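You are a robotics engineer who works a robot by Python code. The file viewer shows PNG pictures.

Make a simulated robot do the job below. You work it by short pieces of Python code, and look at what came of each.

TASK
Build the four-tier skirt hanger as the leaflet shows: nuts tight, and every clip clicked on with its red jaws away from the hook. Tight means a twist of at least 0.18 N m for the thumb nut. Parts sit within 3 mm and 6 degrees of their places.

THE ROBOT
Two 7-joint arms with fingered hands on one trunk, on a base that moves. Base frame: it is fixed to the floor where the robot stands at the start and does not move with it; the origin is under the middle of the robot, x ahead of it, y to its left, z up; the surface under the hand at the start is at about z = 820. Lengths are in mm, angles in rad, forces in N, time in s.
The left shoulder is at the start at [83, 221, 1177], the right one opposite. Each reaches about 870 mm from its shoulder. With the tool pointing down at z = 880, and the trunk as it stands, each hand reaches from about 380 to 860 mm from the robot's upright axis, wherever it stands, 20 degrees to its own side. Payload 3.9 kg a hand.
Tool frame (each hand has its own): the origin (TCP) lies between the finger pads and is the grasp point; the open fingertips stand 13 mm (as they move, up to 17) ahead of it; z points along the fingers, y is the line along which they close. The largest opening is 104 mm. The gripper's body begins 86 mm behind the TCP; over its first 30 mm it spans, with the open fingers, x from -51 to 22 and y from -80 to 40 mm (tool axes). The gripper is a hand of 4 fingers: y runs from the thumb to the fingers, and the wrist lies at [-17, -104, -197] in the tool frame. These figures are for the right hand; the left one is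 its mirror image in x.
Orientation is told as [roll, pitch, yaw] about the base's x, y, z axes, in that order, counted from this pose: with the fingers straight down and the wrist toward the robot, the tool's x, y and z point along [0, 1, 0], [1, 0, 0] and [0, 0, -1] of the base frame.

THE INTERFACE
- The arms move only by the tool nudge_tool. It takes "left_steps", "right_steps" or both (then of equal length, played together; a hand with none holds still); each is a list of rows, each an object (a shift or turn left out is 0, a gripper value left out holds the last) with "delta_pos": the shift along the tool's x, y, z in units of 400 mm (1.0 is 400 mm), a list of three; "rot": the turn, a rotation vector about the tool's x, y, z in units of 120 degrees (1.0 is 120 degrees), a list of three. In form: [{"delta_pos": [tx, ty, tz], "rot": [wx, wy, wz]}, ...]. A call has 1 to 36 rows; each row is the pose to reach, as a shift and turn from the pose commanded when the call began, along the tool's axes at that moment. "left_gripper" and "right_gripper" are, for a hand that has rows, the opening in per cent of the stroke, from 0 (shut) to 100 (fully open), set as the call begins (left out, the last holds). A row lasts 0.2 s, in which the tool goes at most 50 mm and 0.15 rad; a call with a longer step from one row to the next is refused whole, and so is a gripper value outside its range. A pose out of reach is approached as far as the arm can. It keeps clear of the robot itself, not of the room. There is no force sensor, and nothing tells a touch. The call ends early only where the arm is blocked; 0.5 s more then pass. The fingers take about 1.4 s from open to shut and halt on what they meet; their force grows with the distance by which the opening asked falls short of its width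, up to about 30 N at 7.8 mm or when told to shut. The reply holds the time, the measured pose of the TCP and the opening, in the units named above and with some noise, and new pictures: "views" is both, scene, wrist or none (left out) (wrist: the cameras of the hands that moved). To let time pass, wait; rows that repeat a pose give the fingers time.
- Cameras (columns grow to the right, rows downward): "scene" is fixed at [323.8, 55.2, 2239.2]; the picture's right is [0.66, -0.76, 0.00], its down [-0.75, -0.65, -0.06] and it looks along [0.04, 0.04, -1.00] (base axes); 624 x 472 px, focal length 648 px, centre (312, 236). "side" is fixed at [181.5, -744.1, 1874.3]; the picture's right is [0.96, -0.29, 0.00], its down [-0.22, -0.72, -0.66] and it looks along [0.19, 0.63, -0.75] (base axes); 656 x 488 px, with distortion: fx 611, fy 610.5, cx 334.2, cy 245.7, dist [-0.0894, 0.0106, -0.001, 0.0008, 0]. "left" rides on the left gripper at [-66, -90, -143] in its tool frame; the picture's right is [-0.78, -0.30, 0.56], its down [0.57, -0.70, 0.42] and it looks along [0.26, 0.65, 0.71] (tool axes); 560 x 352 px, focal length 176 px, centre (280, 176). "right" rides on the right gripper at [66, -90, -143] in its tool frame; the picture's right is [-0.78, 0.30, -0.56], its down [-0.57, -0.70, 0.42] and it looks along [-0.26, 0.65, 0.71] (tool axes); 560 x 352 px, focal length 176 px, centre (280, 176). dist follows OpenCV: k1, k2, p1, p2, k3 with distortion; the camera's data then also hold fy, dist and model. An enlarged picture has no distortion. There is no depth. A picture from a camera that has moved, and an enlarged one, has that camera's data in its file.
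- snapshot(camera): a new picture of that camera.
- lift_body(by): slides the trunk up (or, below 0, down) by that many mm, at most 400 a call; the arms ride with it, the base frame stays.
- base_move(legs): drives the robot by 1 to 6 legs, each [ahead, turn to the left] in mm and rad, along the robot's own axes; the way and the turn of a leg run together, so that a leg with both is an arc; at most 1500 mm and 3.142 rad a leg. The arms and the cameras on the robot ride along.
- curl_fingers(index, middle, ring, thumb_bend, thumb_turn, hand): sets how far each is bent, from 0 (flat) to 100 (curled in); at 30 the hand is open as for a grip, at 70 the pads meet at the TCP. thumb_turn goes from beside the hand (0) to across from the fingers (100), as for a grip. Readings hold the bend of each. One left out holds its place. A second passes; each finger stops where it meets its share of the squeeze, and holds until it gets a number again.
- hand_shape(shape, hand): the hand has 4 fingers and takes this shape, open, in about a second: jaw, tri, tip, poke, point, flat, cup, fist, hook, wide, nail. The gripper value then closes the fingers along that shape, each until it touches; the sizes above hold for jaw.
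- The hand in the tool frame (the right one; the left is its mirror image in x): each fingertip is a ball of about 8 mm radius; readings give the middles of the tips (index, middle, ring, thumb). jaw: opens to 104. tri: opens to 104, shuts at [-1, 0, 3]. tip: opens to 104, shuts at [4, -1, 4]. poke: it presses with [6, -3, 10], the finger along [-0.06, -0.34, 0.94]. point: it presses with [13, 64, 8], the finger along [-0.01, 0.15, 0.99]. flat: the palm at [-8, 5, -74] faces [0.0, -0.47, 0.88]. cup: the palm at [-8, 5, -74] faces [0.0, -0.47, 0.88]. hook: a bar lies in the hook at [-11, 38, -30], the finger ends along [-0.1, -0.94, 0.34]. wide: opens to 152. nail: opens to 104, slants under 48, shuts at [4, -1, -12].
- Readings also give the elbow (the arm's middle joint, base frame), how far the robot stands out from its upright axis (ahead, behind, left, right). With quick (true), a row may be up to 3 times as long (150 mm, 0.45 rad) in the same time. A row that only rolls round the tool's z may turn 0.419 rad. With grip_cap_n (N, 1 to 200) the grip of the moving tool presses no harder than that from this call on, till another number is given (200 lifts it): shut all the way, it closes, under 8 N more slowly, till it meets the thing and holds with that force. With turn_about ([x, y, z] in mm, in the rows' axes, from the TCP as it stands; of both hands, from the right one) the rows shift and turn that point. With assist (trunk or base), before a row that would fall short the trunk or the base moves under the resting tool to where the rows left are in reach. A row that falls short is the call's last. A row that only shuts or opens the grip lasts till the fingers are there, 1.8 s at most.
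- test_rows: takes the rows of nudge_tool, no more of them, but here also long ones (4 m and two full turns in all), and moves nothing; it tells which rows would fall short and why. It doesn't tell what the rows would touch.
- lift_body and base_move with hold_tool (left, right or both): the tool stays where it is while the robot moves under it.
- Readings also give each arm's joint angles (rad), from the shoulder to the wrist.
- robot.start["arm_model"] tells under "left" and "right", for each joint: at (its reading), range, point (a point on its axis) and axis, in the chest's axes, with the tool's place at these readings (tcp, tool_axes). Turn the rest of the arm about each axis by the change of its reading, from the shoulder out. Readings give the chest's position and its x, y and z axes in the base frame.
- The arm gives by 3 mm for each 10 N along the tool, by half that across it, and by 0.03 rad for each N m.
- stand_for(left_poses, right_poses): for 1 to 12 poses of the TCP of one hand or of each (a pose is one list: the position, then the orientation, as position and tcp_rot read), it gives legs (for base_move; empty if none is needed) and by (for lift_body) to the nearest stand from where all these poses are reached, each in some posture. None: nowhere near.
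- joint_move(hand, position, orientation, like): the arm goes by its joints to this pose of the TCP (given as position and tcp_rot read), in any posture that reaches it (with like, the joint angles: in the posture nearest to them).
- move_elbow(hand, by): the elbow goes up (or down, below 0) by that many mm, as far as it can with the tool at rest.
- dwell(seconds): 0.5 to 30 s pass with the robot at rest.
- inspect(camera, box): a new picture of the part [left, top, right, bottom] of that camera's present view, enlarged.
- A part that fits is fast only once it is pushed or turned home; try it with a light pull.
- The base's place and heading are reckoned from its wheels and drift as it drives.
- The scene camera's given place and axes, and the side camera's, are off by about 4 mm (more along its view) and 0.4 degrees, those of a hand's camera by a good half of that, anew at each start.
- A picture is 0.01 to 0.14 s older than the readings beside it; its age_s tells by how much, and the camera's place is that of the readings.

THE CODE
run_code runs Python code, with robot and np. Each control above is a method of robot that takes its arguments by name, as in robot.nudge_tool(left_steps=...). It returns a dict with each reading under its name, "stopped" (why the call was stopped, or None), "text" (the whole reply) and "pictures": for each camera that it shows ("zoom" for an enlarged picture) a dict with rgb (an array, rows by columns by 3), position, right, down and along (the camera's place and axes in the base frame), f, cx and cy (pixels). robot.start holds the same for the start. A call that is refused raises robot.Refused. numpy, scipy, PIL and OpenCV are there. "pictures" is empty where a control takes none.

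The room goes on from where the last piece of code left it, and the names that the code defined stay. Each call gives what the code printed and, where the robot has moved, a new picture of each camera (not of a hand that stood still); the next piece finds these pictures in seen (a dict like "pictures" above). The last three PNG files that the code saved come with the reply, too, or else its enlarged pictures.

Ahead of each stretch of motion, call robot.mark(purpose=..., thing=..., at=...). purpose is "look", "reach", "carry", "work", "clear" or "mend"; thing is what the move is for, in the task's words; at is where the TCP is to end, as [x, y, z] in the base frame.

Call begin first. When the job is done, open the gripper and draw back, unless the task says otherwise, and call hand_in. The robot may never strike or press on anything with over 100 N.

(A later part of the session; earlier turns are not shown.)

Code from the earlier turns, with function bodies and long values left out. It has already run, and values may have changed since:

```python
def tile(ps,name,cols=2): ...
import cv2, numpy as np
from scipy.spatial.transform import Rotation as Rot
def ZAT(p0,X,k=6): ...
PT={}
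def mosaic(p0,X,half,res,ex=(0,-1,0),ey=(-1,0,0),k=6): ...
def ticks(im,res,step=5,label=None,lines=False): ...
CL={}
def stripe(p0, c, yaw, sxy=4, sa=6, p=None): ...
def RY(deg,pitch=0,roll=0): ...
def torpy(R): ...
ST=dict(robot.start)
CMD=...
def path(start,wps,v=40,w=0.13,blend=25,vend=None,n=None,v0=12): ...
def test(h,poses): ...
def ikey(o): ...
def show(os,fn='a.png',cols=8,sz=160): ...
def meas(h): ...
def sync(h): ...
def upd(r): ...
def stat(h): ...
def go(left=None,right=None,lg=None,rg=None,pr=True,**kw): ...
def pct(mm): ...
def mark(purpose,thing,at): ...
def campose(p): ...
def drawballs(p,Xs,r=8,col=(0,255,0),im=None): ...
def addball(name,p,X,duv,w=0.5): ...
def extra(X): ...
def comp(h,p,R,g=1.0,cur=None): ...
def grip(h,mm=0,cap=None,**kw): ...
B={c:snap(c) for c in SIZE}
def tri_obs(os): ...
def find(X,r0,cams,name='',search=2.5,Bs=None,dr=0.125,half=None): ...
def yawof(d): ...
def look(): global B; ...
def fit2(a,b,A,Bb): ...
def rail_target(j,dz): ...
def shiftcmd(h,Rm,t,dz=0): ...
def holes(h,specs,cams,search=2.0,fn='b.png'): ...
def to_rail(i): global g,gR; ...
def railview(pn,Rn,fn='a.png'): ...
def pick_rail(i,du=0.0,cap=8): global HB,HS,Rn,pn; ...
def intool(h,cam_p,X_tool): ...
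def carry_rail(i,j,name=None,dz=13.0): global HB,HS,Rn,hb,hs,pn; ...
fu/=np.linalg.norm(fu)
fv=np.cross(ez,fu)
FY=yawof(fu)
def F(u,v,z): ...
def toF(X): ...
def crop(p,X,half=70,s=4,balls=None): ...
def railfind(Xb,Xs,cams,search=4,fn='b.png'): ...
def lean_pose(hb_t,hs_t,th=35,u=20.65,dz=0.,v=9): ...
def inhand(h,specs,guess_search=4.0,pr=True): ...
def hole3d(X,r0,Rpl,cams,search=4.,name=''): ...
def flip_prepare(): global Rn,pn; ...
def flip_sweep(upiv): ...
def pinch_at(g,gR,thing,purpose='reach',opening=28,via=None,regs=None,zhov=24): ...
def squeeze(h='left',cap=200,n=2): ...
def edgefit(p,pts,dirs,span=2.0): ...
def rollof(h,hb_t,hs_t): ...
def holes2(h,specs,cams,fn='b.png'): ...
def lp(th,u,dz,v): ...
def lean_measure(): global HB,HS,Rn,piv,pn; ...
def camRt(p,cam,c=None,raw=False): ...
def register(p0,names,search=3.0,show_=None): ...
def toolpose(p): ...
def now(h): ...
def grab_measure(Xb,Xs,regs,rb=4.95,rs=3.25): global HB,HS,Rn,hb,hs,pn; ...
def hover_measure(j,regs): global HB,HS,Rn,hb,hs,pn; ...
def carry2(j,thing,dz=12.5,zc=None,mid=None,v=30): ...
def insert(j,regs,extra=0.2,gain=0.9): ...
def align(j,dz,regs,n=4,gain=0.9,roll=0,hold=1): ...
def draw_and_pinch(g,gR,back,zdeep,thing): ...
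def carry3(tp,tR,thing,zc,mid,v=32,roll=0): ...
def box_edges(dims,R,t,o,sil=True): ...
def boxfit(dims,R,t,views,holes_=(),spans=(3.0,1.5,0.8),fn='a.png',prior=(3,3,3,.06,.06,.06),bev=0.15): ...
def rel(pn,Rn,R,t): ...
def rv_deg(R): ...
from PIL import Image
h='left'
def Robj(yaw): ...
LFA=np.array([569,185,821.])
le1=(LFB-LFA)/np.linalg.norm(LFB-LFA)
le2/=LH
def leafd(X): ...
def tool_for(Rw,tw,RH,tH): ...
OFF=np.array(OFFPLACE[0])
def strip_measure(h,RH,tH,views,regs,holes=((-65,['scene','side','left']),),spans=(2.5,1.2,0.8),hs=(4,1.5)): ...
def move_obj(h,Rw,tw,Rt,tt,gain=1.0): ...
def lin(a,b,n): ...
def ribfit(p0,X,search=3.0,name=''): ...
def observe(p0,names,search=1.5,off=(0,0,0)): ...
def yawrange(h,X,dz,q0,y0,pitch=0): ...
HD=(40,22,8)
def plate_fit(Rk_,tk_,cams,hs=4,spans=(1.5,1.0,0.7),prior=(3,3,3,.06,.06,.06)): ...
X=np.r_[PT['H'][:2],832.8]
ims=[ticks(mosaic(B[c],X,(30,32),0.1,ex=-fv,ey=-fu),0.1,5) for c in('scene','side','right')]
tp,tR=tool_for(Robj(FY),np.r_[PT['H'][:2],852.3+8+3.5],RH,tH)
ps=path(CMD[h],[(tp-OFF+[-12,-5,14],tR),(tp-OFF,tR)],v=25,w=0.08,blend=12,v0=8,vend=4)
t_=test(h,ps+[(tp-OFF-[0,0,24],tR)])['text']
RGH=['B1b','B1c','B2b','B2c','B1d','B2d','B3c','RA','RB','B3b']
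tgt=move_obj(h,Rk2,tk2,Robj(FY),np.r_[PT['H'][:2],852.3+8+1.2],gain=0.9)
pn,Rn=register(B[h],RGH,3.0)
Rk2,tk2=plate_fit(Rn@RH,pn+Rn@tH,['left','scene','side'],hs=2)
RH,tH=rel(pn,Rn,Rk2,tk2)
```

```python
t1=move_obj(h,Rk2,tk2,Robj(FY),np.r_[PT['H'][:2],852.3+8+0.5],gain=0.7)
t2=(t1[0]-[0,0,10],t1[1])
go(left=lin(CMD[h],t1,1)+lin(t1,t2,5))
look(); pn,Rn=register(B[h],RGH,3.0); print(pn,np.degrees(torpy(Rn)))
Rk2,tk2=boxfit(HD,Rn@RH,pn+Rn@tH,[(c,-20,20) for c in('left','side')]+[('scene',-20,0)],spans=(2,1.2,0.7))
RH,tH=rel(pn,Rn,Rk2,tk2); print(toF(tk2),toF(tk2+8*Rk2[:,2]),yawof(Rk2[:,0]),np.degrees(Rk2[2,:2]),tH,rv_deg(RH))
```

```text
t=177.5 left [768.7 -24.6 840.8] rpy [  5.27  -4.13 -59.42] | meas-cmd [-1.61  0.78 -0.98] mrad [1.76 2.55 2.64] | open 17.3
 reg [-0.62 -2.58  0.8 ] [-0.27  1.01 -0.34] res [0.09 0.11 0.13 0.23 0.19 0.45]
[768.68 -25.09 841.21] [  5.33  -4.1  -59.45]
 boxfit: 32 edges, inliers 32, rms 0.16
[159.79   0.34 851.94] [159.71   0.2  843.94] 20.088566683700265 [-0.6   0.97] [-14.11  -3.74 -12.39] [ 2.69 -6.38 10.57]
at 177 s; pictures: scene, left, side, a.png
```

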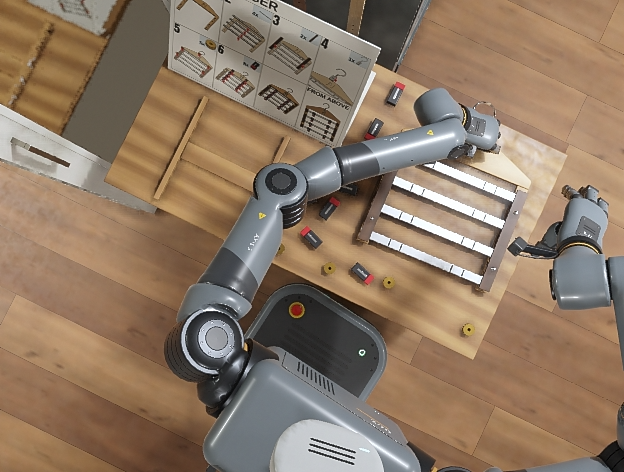

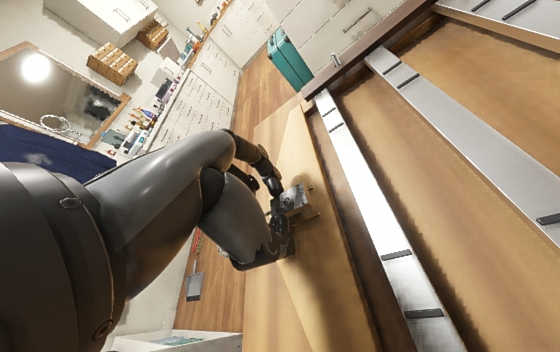

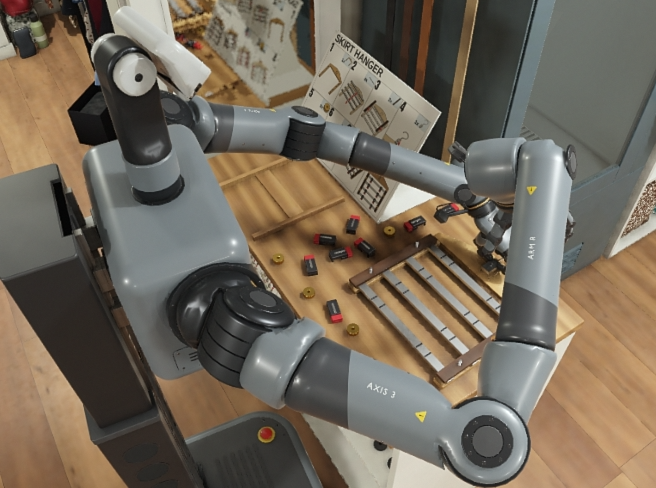

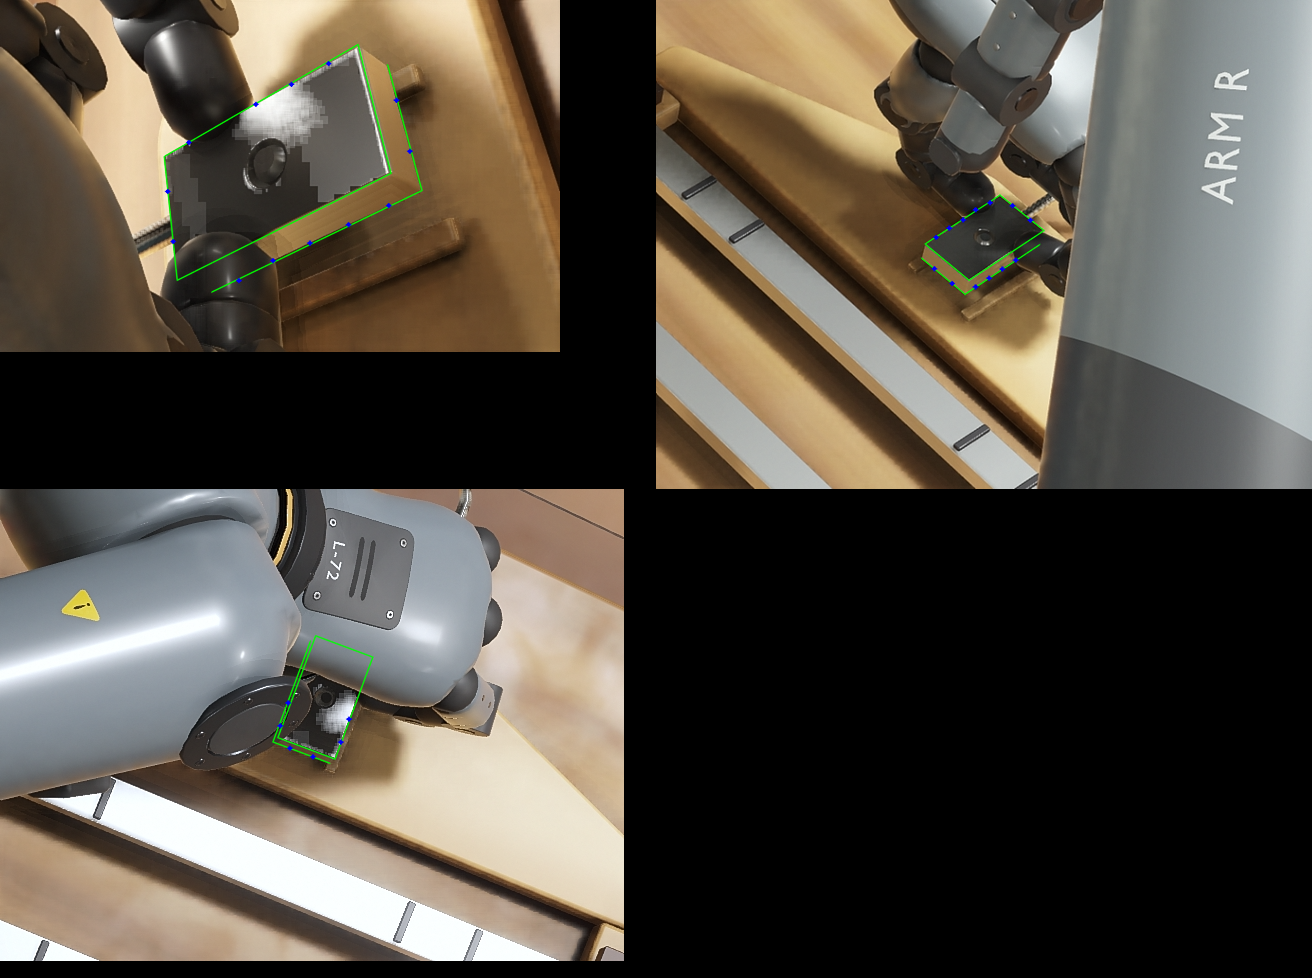

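```python
t1=move_obj(h,Rk2,tk2,Rot.from_euler('z',FY-yawof(Rk2[:,0]),degrees=True).as_matrix()@Rk2,np.r_[PT['H'][:2],834.6+8])
go(left=lin(CMD[h],t1,4))
look(); pn,Rn=register(B[h],RGH,3.0); print(pn,np.degrees(torpy(Rn)))
Rk2,tk2=boxfit(HD,Rn@RH,pn+Rn@tH,[(c,-20,20) for c in('left','side')]+[('scene',-20,0)],spans=(2,1.2,0.7))
RH,tH=rel(pn,Rn,Rk2,tk2); print(toF(tk2),toF(tk2+8*Rk2[:,2]),yawof(Rk2[:,0]),np.degrees(Rk2[2,:2]),tH,rv_deg(RH),ST['left_fingertips'])
```

```text
t=178.4 left [769.1 -25.4 832.2] rpy [  5.21  -4.18 -60.96] | meas-cmd [-1.31  0.72 -0.24] mrad [0.48 2.89 3.6 ] | open 17.2
 reg [ 0.28 -1.45  0.44] [-0.11  1.28  1.22] res [0.06 0.58 0.17]
[769.09 -26.48 832.52] [  5.26  -4.18 -61.04]
 boxfit: 31 edges, inliers 31, rms 0.13
[159.54  -0.52 843.69] [159.41  -0.59 835.69] 18.507713022810172 [-0.91  0.49] [-14.3   -3.88 -12.85] [ 3.28 -6.58 10.58] [[-8.4, 14.2, -12.3], [11.3, -1.5, -57.0], [30.3, -4.4, -63.4], [0.1, -19.2, -12.2]]
at 178 s; pictures: scene, left, side, a.png
```

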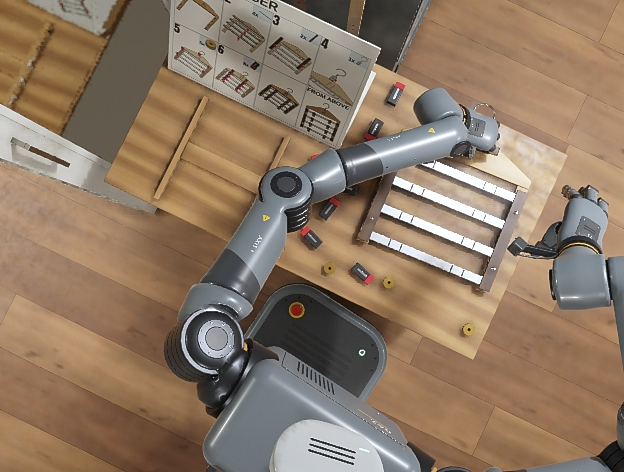

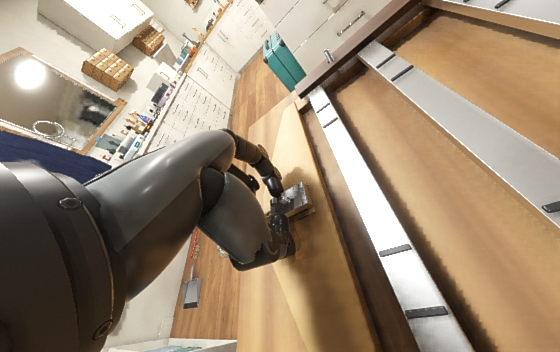

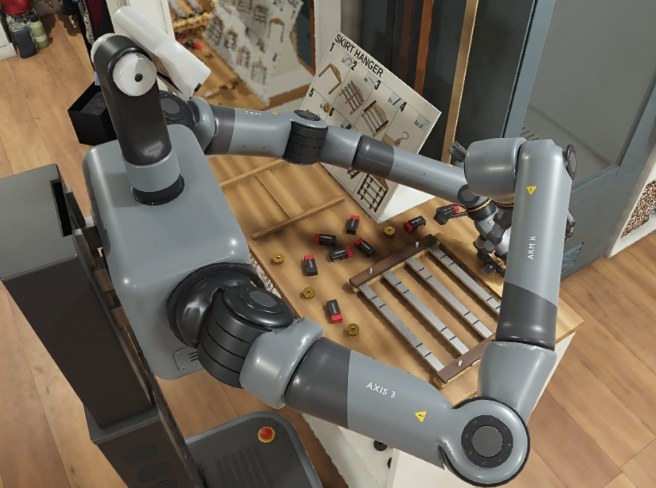

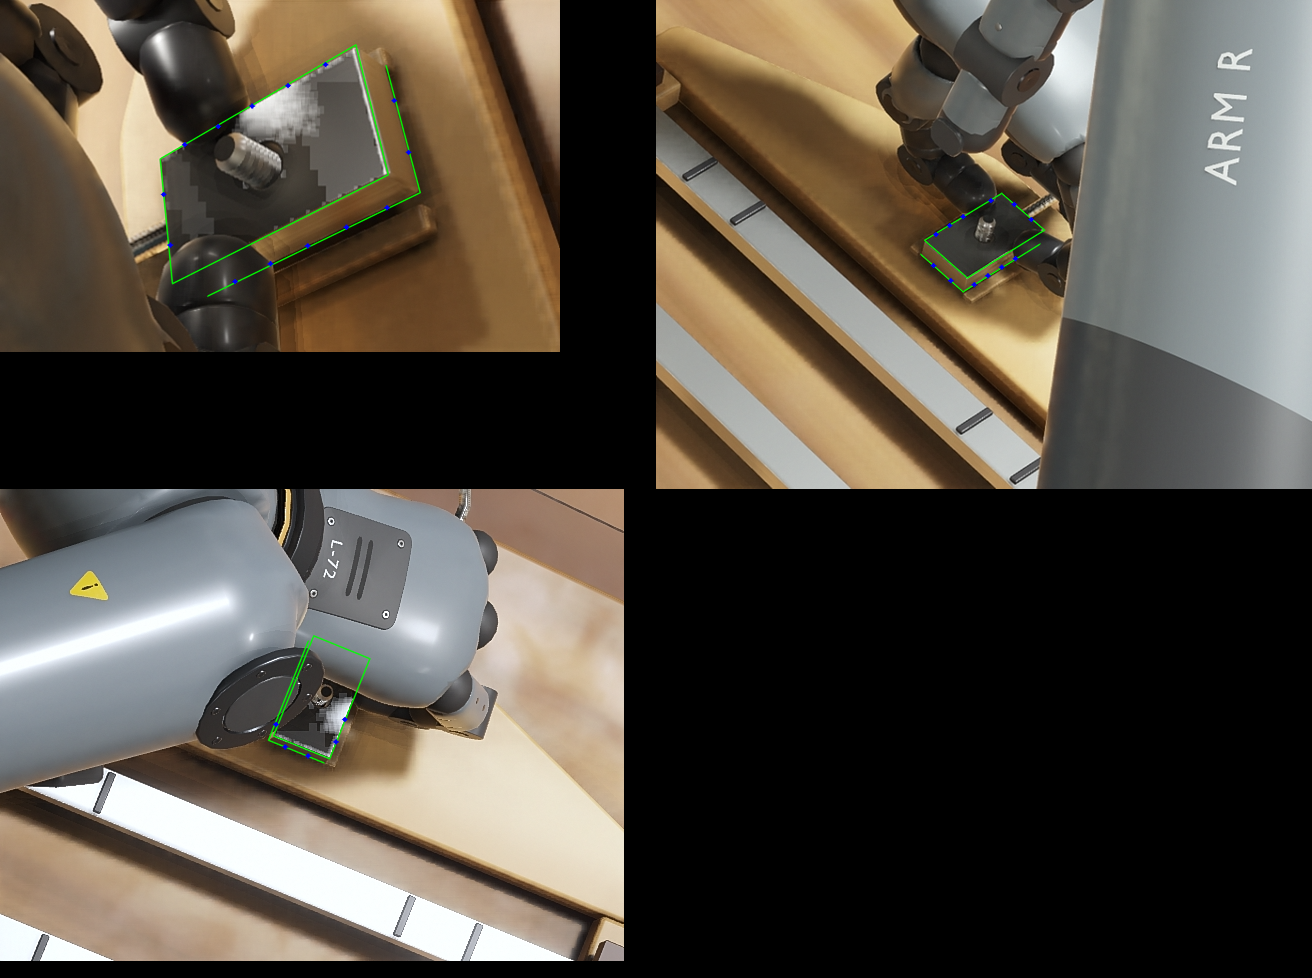

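```python
p,R=CMD[h]; t1=(p+fv*0.6-[0,0,1.2],R)
go(left=[t1,t1])
mark('clear','hook',t1[0]+[0,0,45])
go(left=[t1]*3,lg=pct(32))
look(); pn,Rn=register(B[h],RGH,3.0); print(pn,np.degrees(torpy(Rn)))
Rk2,tk2=boxfit(HD,Robj(FY),np.r_[PT['H'][:2],840.9],[(c,-20,20) for c in('left','side')]+[('scene',-20,0)],spans=(2,1.2,0.7))
print(toF(tk2),toF(tk2+8*Rk2[:,2]),yawof(Rk2[:,0]),np.degrees(Rk2[2,:2]),ST['left_fingertips'])
```

```text
t=178.9 left [768.9 -25.4 832. ] rpy [  5.16  -4.18 -61.08] | meas-cmd [-1.32  0.15  0.76] mrad [-0.    3.76  1.53] | open 17.6
t=180.8 left [768.3 -25.5 828.9] rpy [  5.21  -4.07 -60.96] | meas-cmd [-1.92  0.05 -2.34] mrad [2.23 3.86 3.6 ] | open 33.2
 reg [ 0.52 -2.09 -0.1 ] [0.28 2.04 0.3 ] res [0.08 0.58 0.16]
[768.47 -25.49 830.2 ] [  5.28  -4.11 -60.99]
 boxfit: 34 edges, inliers 33, rms 0.15
[159.72  -0.6  842.06] [158.97  -0.56 834.1 ] 17.889919406879894 [-5.32 -0.26] [[-8.6, 23.0, -11.4], [11.1, -3.0, -46.7], [30.3, -7.3, -53.6], [-0.6, -24.5, -13.3]]
at 181 s; pictures: scene, left, side, a.png
```

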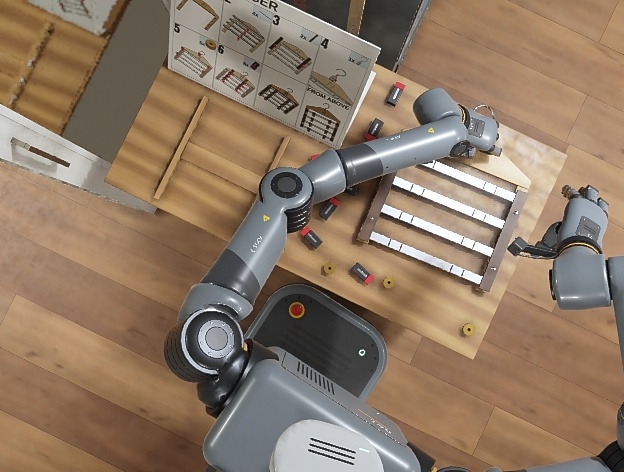

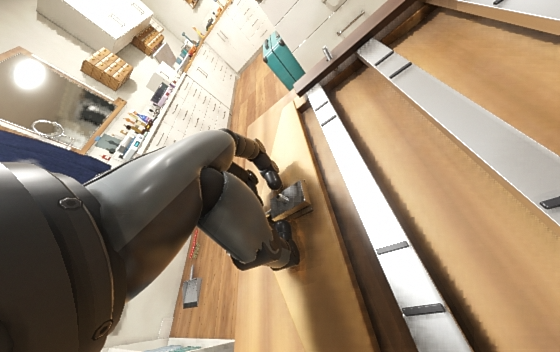

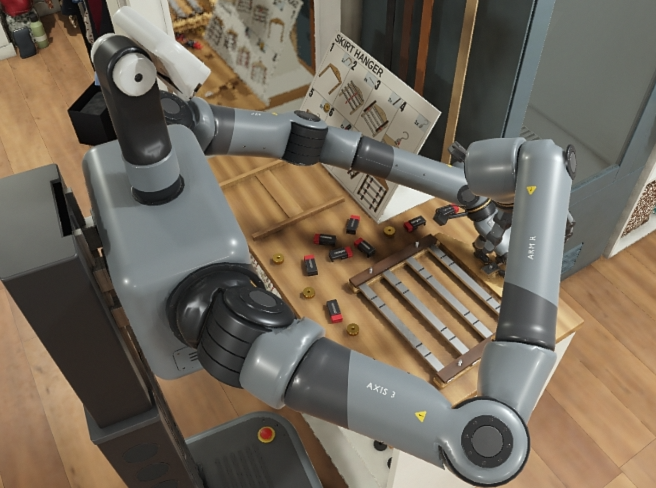

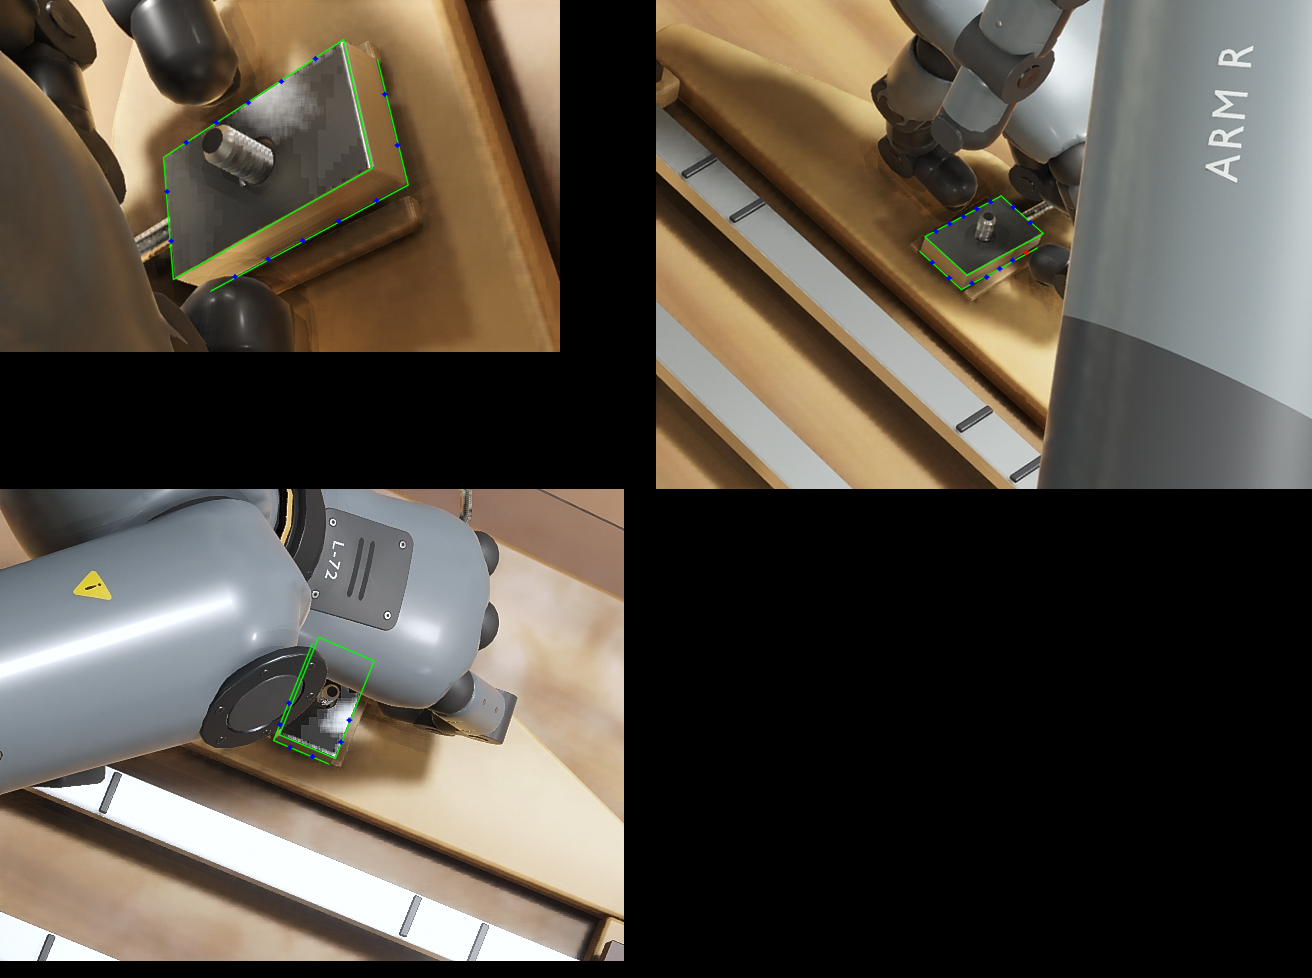

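```python
def handpts(h,op=36):
    pts=[]
    def box(x,y,z):
        for a in np.linspace(*x,4):
            for b in np.linspace(*y,4):
                for c in np.linspace(*z,4): pts.append((a,b,c))
    box((-22,51),(-80,40),(-116,-86)); box((-25,51),(10,58),(-86,-25)); box((-20,22),(op/2,op/2+32),(-25,10)); box((-14,14),(-op/2-38,-op/2),(-40,10)); box((-18,25),(-72,-20),(-86,-40))
    box((-25,55),(-140,-10),(-200,-116)); box((-85,-47),(-110,-70),(-165,-125)); box((-30,65),(-150,-55),(-250,-180))
    pts=np.array(pts)
    if h=='right': pts[:,0]*=-1
    return pts
HP={k:handpts(k) for k in('left','right')}
for y in range(-130,50,15):
    W=np.r_[PT['N1'][:2],833]+HP['left']@RY(y).T; print(y,round(leafd(W).min(),1),end=' | ')
print()
ims=[ticks(mosaic(B[c],np.r_[PT['N1'][:2],830],(110,90),0.3),0.3,20) for c in('scene','side')]; tile(ims,'a.png',2)
```

```text
-130 0.2 | -115 0.0 | -100 0.1 | -85 0.5 | -70 1.7 | -55 0.5 | -40 6.6 | -25 6.4 | -10 1.2 | 5 1.0 | 20 1.0 | 35 1.4 |
at 181 s; pictures: a.png
```

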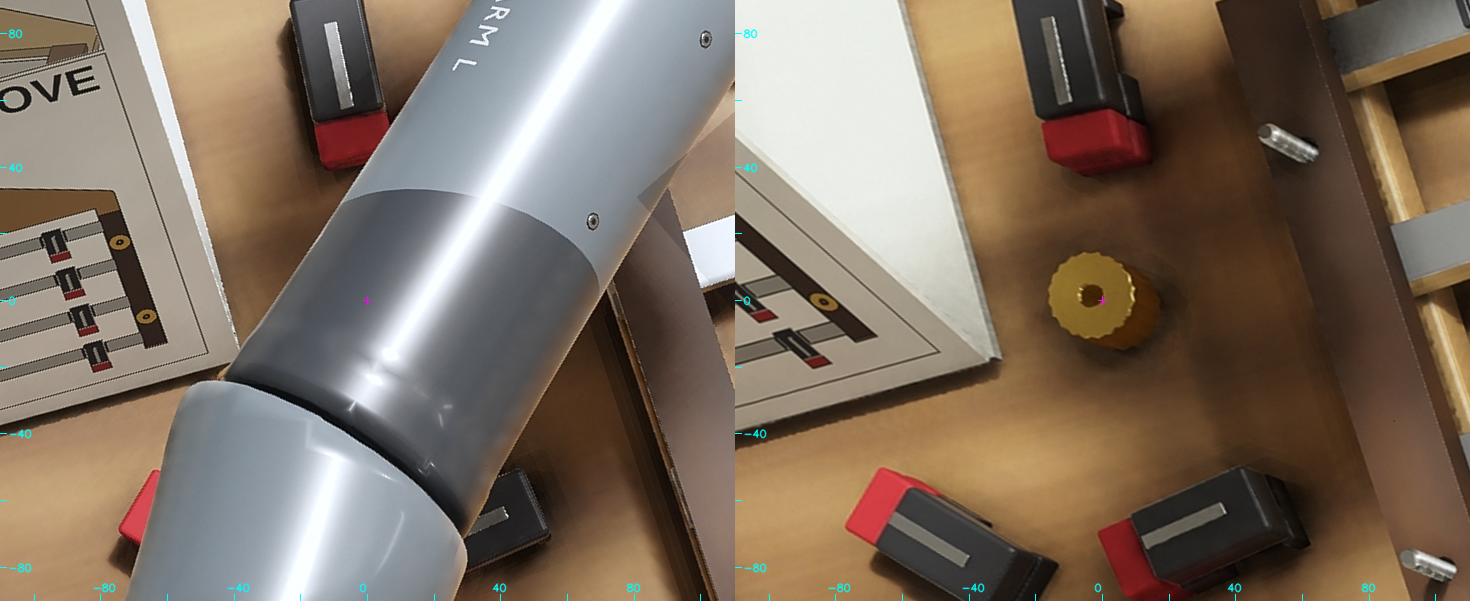

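```python
ln_=np.cross(le1,le2); 
if ln_[0]>0: ln_=-ln_
for y in(-60,-50,-40,-30):
  for roll in (0,8):
    W=np.r_[PT['N1'][:2],833]+HP['left']@RY(y,0,roll).T; d=leafd(W); i=np.argsort(d)[:3]
    print(y,roll,[(HP['left'][k].round().tolist(),round(d[k],1),round(float((W[k]-LFA)@ln_)),round(float((W[k]-LFA)@le1))) for k in i])
print(RY(0,0,8)@np.array([0,0,-100.]))
look()
for k in range(1,9):
    try:
        c,y,im,p=stripe(B['side' if k in(2,3,4,5,6,7) else 'scene'],PT['C%d'%k],CL[k]['yaw'],3,5); print(k,c.round(1),round(y,1),PT['C%d'%k].round(1),round(CL[k]['yaw'],1))
    except Exception as e: print(k,e)
```

```text
-60 0 [([14.0, -56.0, 10.0], np.float64(1.2), -1, 19), ([5.0, -43.0, 10.0], np.float64(3.9), 4, 4), ([14.0, -43.0, 10.0], np.float64(4.0), -4, 7)]
-60 8 [([14.0, -56.0, 10.0], np.float64(1.2), -1, 19), ([5.0, -43.0, 10.0], np.float64(3.1), 3, 5), ([14.0, -43.0, 10.0], np.float64(4.0), -4, 7)]
-50 0 [([14.0, -43.0, 10.0], np.float64(2.9), 3, 6), ([14.0, -31.0, 10.0], np.float64(5.4), -2, -5), ([14.0, -56.0, 10.0], np.float64(7.8), 8, 18)]
-50 8 [([14.0, -43.0, 10.0], np.float64(2.9), 3, 7), ([14.0, -31.0, 10.0], np.float64(4.9), -2, -5), ([14.0, -56.0, 10.0], np.float64(7.5), 8, 18)]
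-40 0 [([14.0, -31.0, 10.0], np.float64(6.6), 3, -6), ([14.0, -43.0, 10.0], np.float64(10.2), 10, 5), ([14.0, -31.0, -7.0], np.float64(12.9), 12, -6)]
-40 8 [([14.0, -31.0, 10.0], np.float64(6.0), 4, -5), ([14.0, -43.0, 10.0], np.float64(9.8), 10, 5), ([5.0, -31.0, 10.0], np.float64(14.1), 9, -10)]
-30 0 [([51.0, 10.0, -66.0], np.float64(10.2), -2, -10), ([14.0, -31.0, 10.0], np.float64(11.3), 8, -7), ([51.0, 10.0, -86.0], np.float64(12.8), 8, -10)]
-30 8 [([14.0, -31.0, 10.0], np.float64(10.6), 9, -6), ([14.0, -18.0, 10.0], np.float64(15.3), 1, -15), ([51.0, 10.0, -45.0], np.float64(15.5), -5, -15)]
[  0.   -13.92  99.03]
1 [741.2 172.3 836.8] -165.7 [741.2 172.2 836.8] -165.7
2 [651.3 156.3 836.8] 11.6 [651.3 156.4 836.8] 11.6
3 [508.4 194.3 836.8] -121.0 [508.5 194.5 836.8] -121.0
4 [512.7 118.4 836.8] -66.4 [514.8 119.4 836.8] -65.0
5 [451.7 116.5 836.8] -176.8 [453.6 117.2 836.8] -177.8
6 [434.1 168.1 836.8] -27.0 [434.  168.1 836.8] -27.0
7 [380.5 103.  836.8] -94.5 [380.6 103.1 836.8] -94.7
8 [394.6 -28.3 836.8] 88.8 [394.6 -28.3 836.8] 88.5
at 181 s; pictures: 2124_zoom.png, 2125_zoom.png, 2126_zoom.png
```

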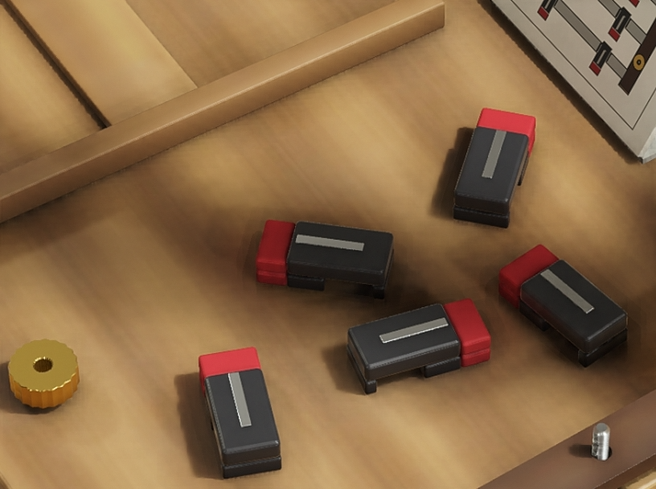

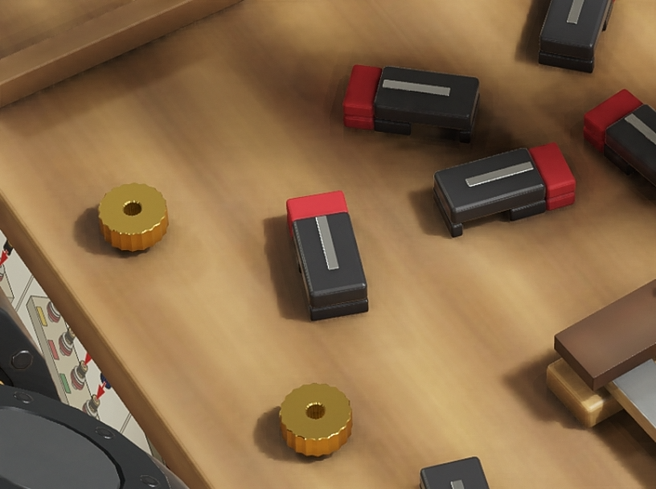

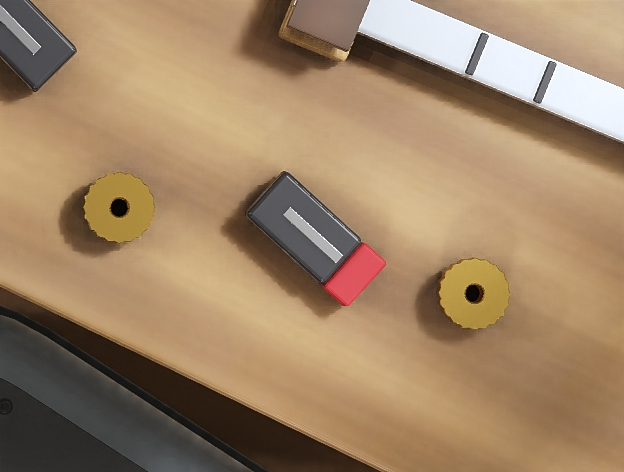

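```python
PT['C4'][:2]=[512.7,118.4]; PT['C5'][:2]=[451.7,116.5]; CL[4]['yaw']=-66.4; CL[5]['yaw']=-176.8
p0,R0_=CMD[h]
go(left=path(CMD[h],[(p0+[0,0,35],R0_),(p0+[-25,5,62],RY(-55))],v=30,blend=12,v0=8,vend=14))
r=upd(robot.hand_shape(shape='tri',hand='left'))
NUTP=np.array([0.5,-1.0,0])   # nut axis in the left tool frame (first guess)
Rg=RY(-47); g=np.r_[PT['N1'][:2],833.8]-Rg@NUTP
mark('reach','thumb nut',g)
ps=path(CMD[h],[(g-OFF+[15,-25,55],Rg),(g-OFF+[0,0,24],Rg)],v=42,blend=20,v0=12,vend=6)
print(min(leafd(p+HP['left']@R.T).min() for p,R in ps))
go(left=ps,lg=pct(36),grip_cap_n=200); print(ST['left_fingertips'])
look(); pn,Rn=register(B[h],['N1','C4','C5','C7','LB','N3','B4a','B3a'],3.0,'c.png'); print(pn,np.degrees(torpy(Rn)),g)
Rk2,tk2=boxfit(HD,Rk2,tk2,[(c,-20,20) for c in('scene','side','right')],spans=(2,1.2,0.7))
print(toF(tk2),yawof(Rk2[:,0]),np.degrees(Rk2[2,:2]))
```

```text
t=182.1 left [742.9 -21.3 892.3] rpy [  0.06  -0.17 -55.  ] | meas-cmd [-2.32 -0.75 -0.94] mrad [-1.88 -2.54 -0.07] | open 32.5
12.350946127598988
t=185.4 left [582.5 150.3 856.3] rpy [ -0.23   0.17 -47.15] | meas-cmd [-1.63  2.27 -1.8 ] mrad [-0.53  4.97 -2.69] | open 34.5
[[-9.0, 26.3, 4.5], [11.1, 26.1, 3.4], [30.3, -7.3, -53.6], [0.4, -26.7, 3.1]]
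 reg [ 0.32 -1.14  0.11] [ 0.67  0.36 -0.75] res [0.21 0.11 0.06 0.12]
[582.43 149.31 857.34] [ -0.21   0.12 -47.15] [582.63 147.33 833.8 ]
 boxfit: 42 edges, inliers 40, rms 0.21
[159.98  -0.66 841.63] 18.971743469822044 [-5.67 -1.26]
at 185 s; pictures: scene, left, side, c.png, a.png
```

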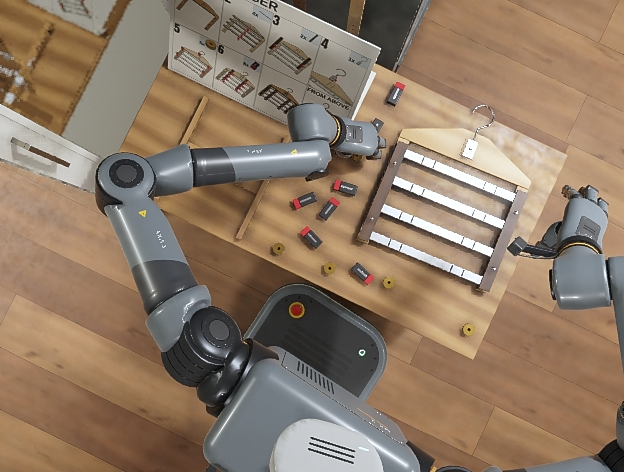

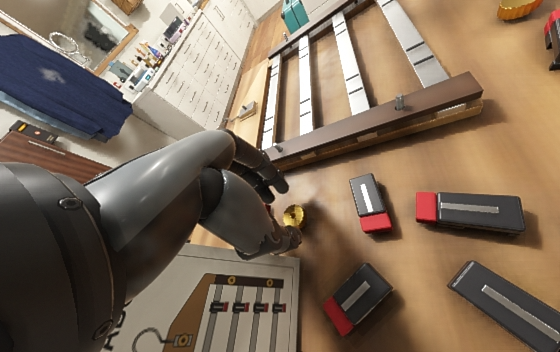

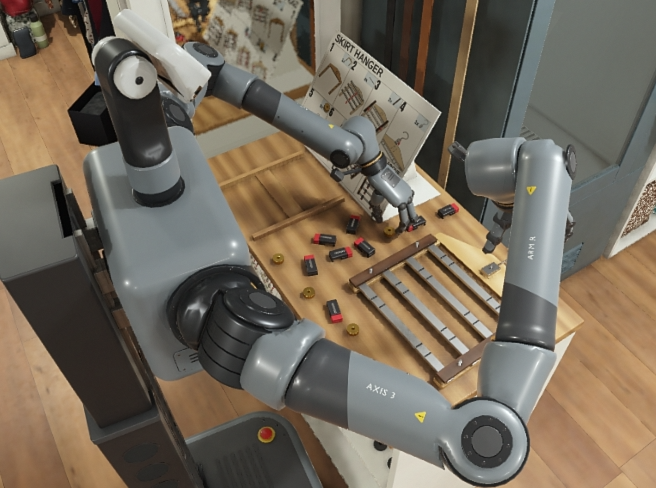

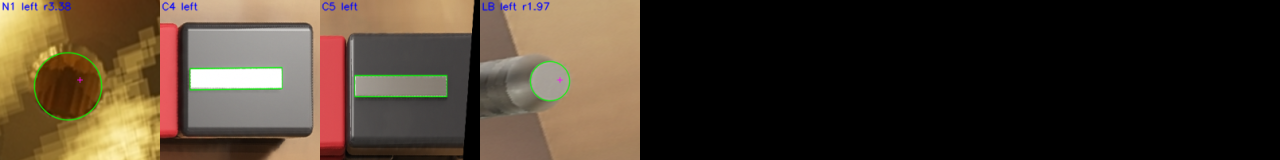

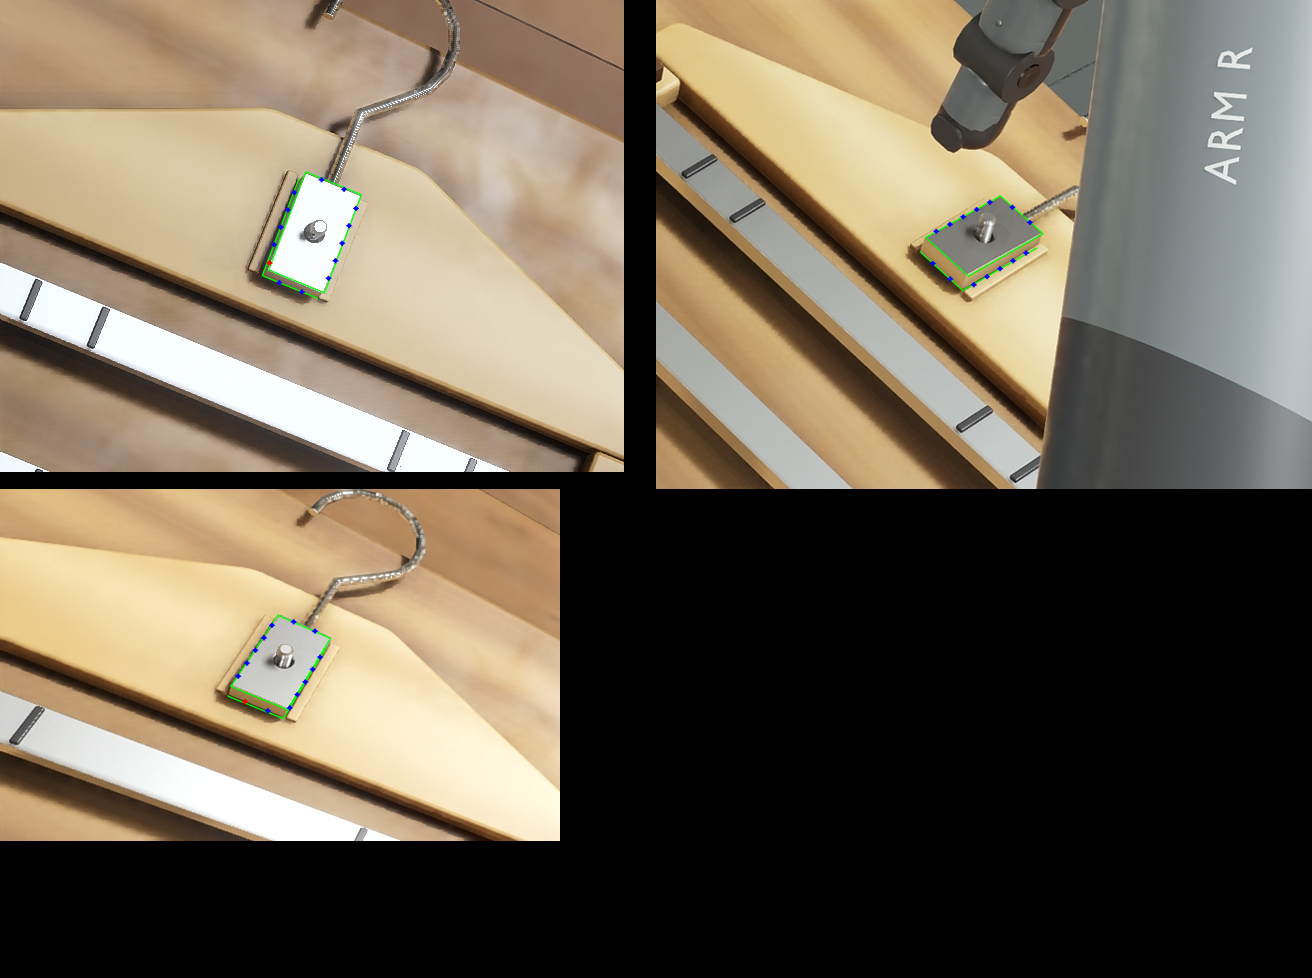

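```python
NUTP=np.array([0.7,0.3,0]); g=np.r_[PT['N1'][:2],833.6]-Rg@NUTP
tg=comp(h,g,Rg,cur=(pn,Rn))
go(left=path(CMD[h],[tg],v=10,v0=8,vend=3)); print(ST['left_fingertips'])
squeeze(h,200,4)
look(); pn,Rn=register(B[h],['C4','C5','C7','LB','N3','B4a','B3a'],3.0); print(pn,np.degrees(torpy(Rn)),g,ST['left_opening'])
ims=[np.asarray(ZAT(B[c],PT['N1']-[0,0,5])['rgb']) for c in('left','side')]
ims[0]=cv2.resize(ims[0].astype(np.uint8),(1120,704),interpolation=cv2.INTER_CUBIC); tile(ims,'a.png',2)
```

```text
t=186.4 left [582.3 148.1 833.4] rpy [  0.23   0.11 -47.1 ] | meas-cmd [-0.99  1.24 -0.96] mrad [ 3.23  2.52 -4.32] | open 34.5
[[-9.0, 26.3, 4.5], [11.1, 26.1, 3.4], [30.3, -7.3, -53.6], [0.4, -26.7, 3.1]]
t=188.2 left [582.3 148.  833.2] rpy [  0.23   0.06 -47.1 ] | meas-cmd [-0.99  1.14 -1.16] mrad [ 2.5   1.83 -4.32] | open 17.2
[[-7.7, 16.5, 4.1], [10.8, 16.2, 3.8], [29.9, -7.3, -60.2], [-0.1, -17.3, 2.6]]
 reg [-0.7  -2.19  0.34] [-0.42  0.35 -0.04] res [0.18 0.2  0.3  0.31 0.29]
[582.7  147.56 833.54] [  0.2   -0.03 -47.09] [581.59 148.14 833.6 ] 17.2
at 188 s; pictures: scene, left, side
```

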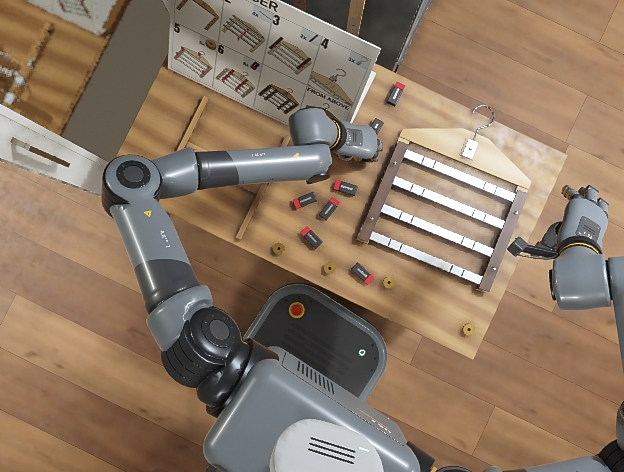

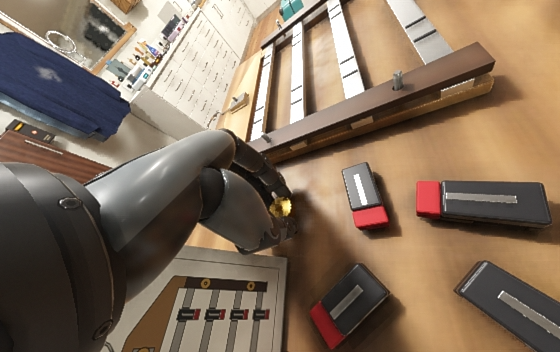

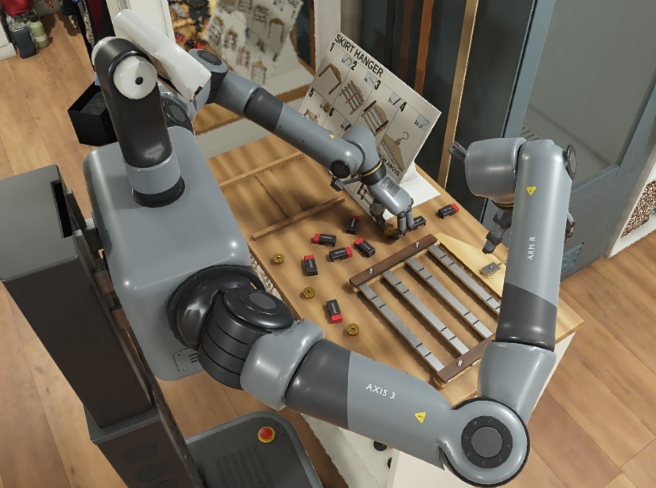

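```python
def big(c,X,k=6,s=2): return cv2.resize(np.asarray(ZAT(B[c],X,k)['rgb']).astype(np.uint8),None,fx=s,fy=s,interpolation=cv2.INTER_CUBIC)
def save(ims,fn):
    H=max(i.shape[0] for i in ims); Image.fromarray(np.hstack([np.pad(i,((0,H-i.shape[0]),(0,4),(0,0))) for i in ims])).save(fn)
a=big('left',PT['N1']-[0,0,5]); b=big('side',PT['N1']-[0,0,5],6,3)[380:1084,600:1400]; save([a,b],'d.png')
```

```text
at 188 s; pictures: d.png
```

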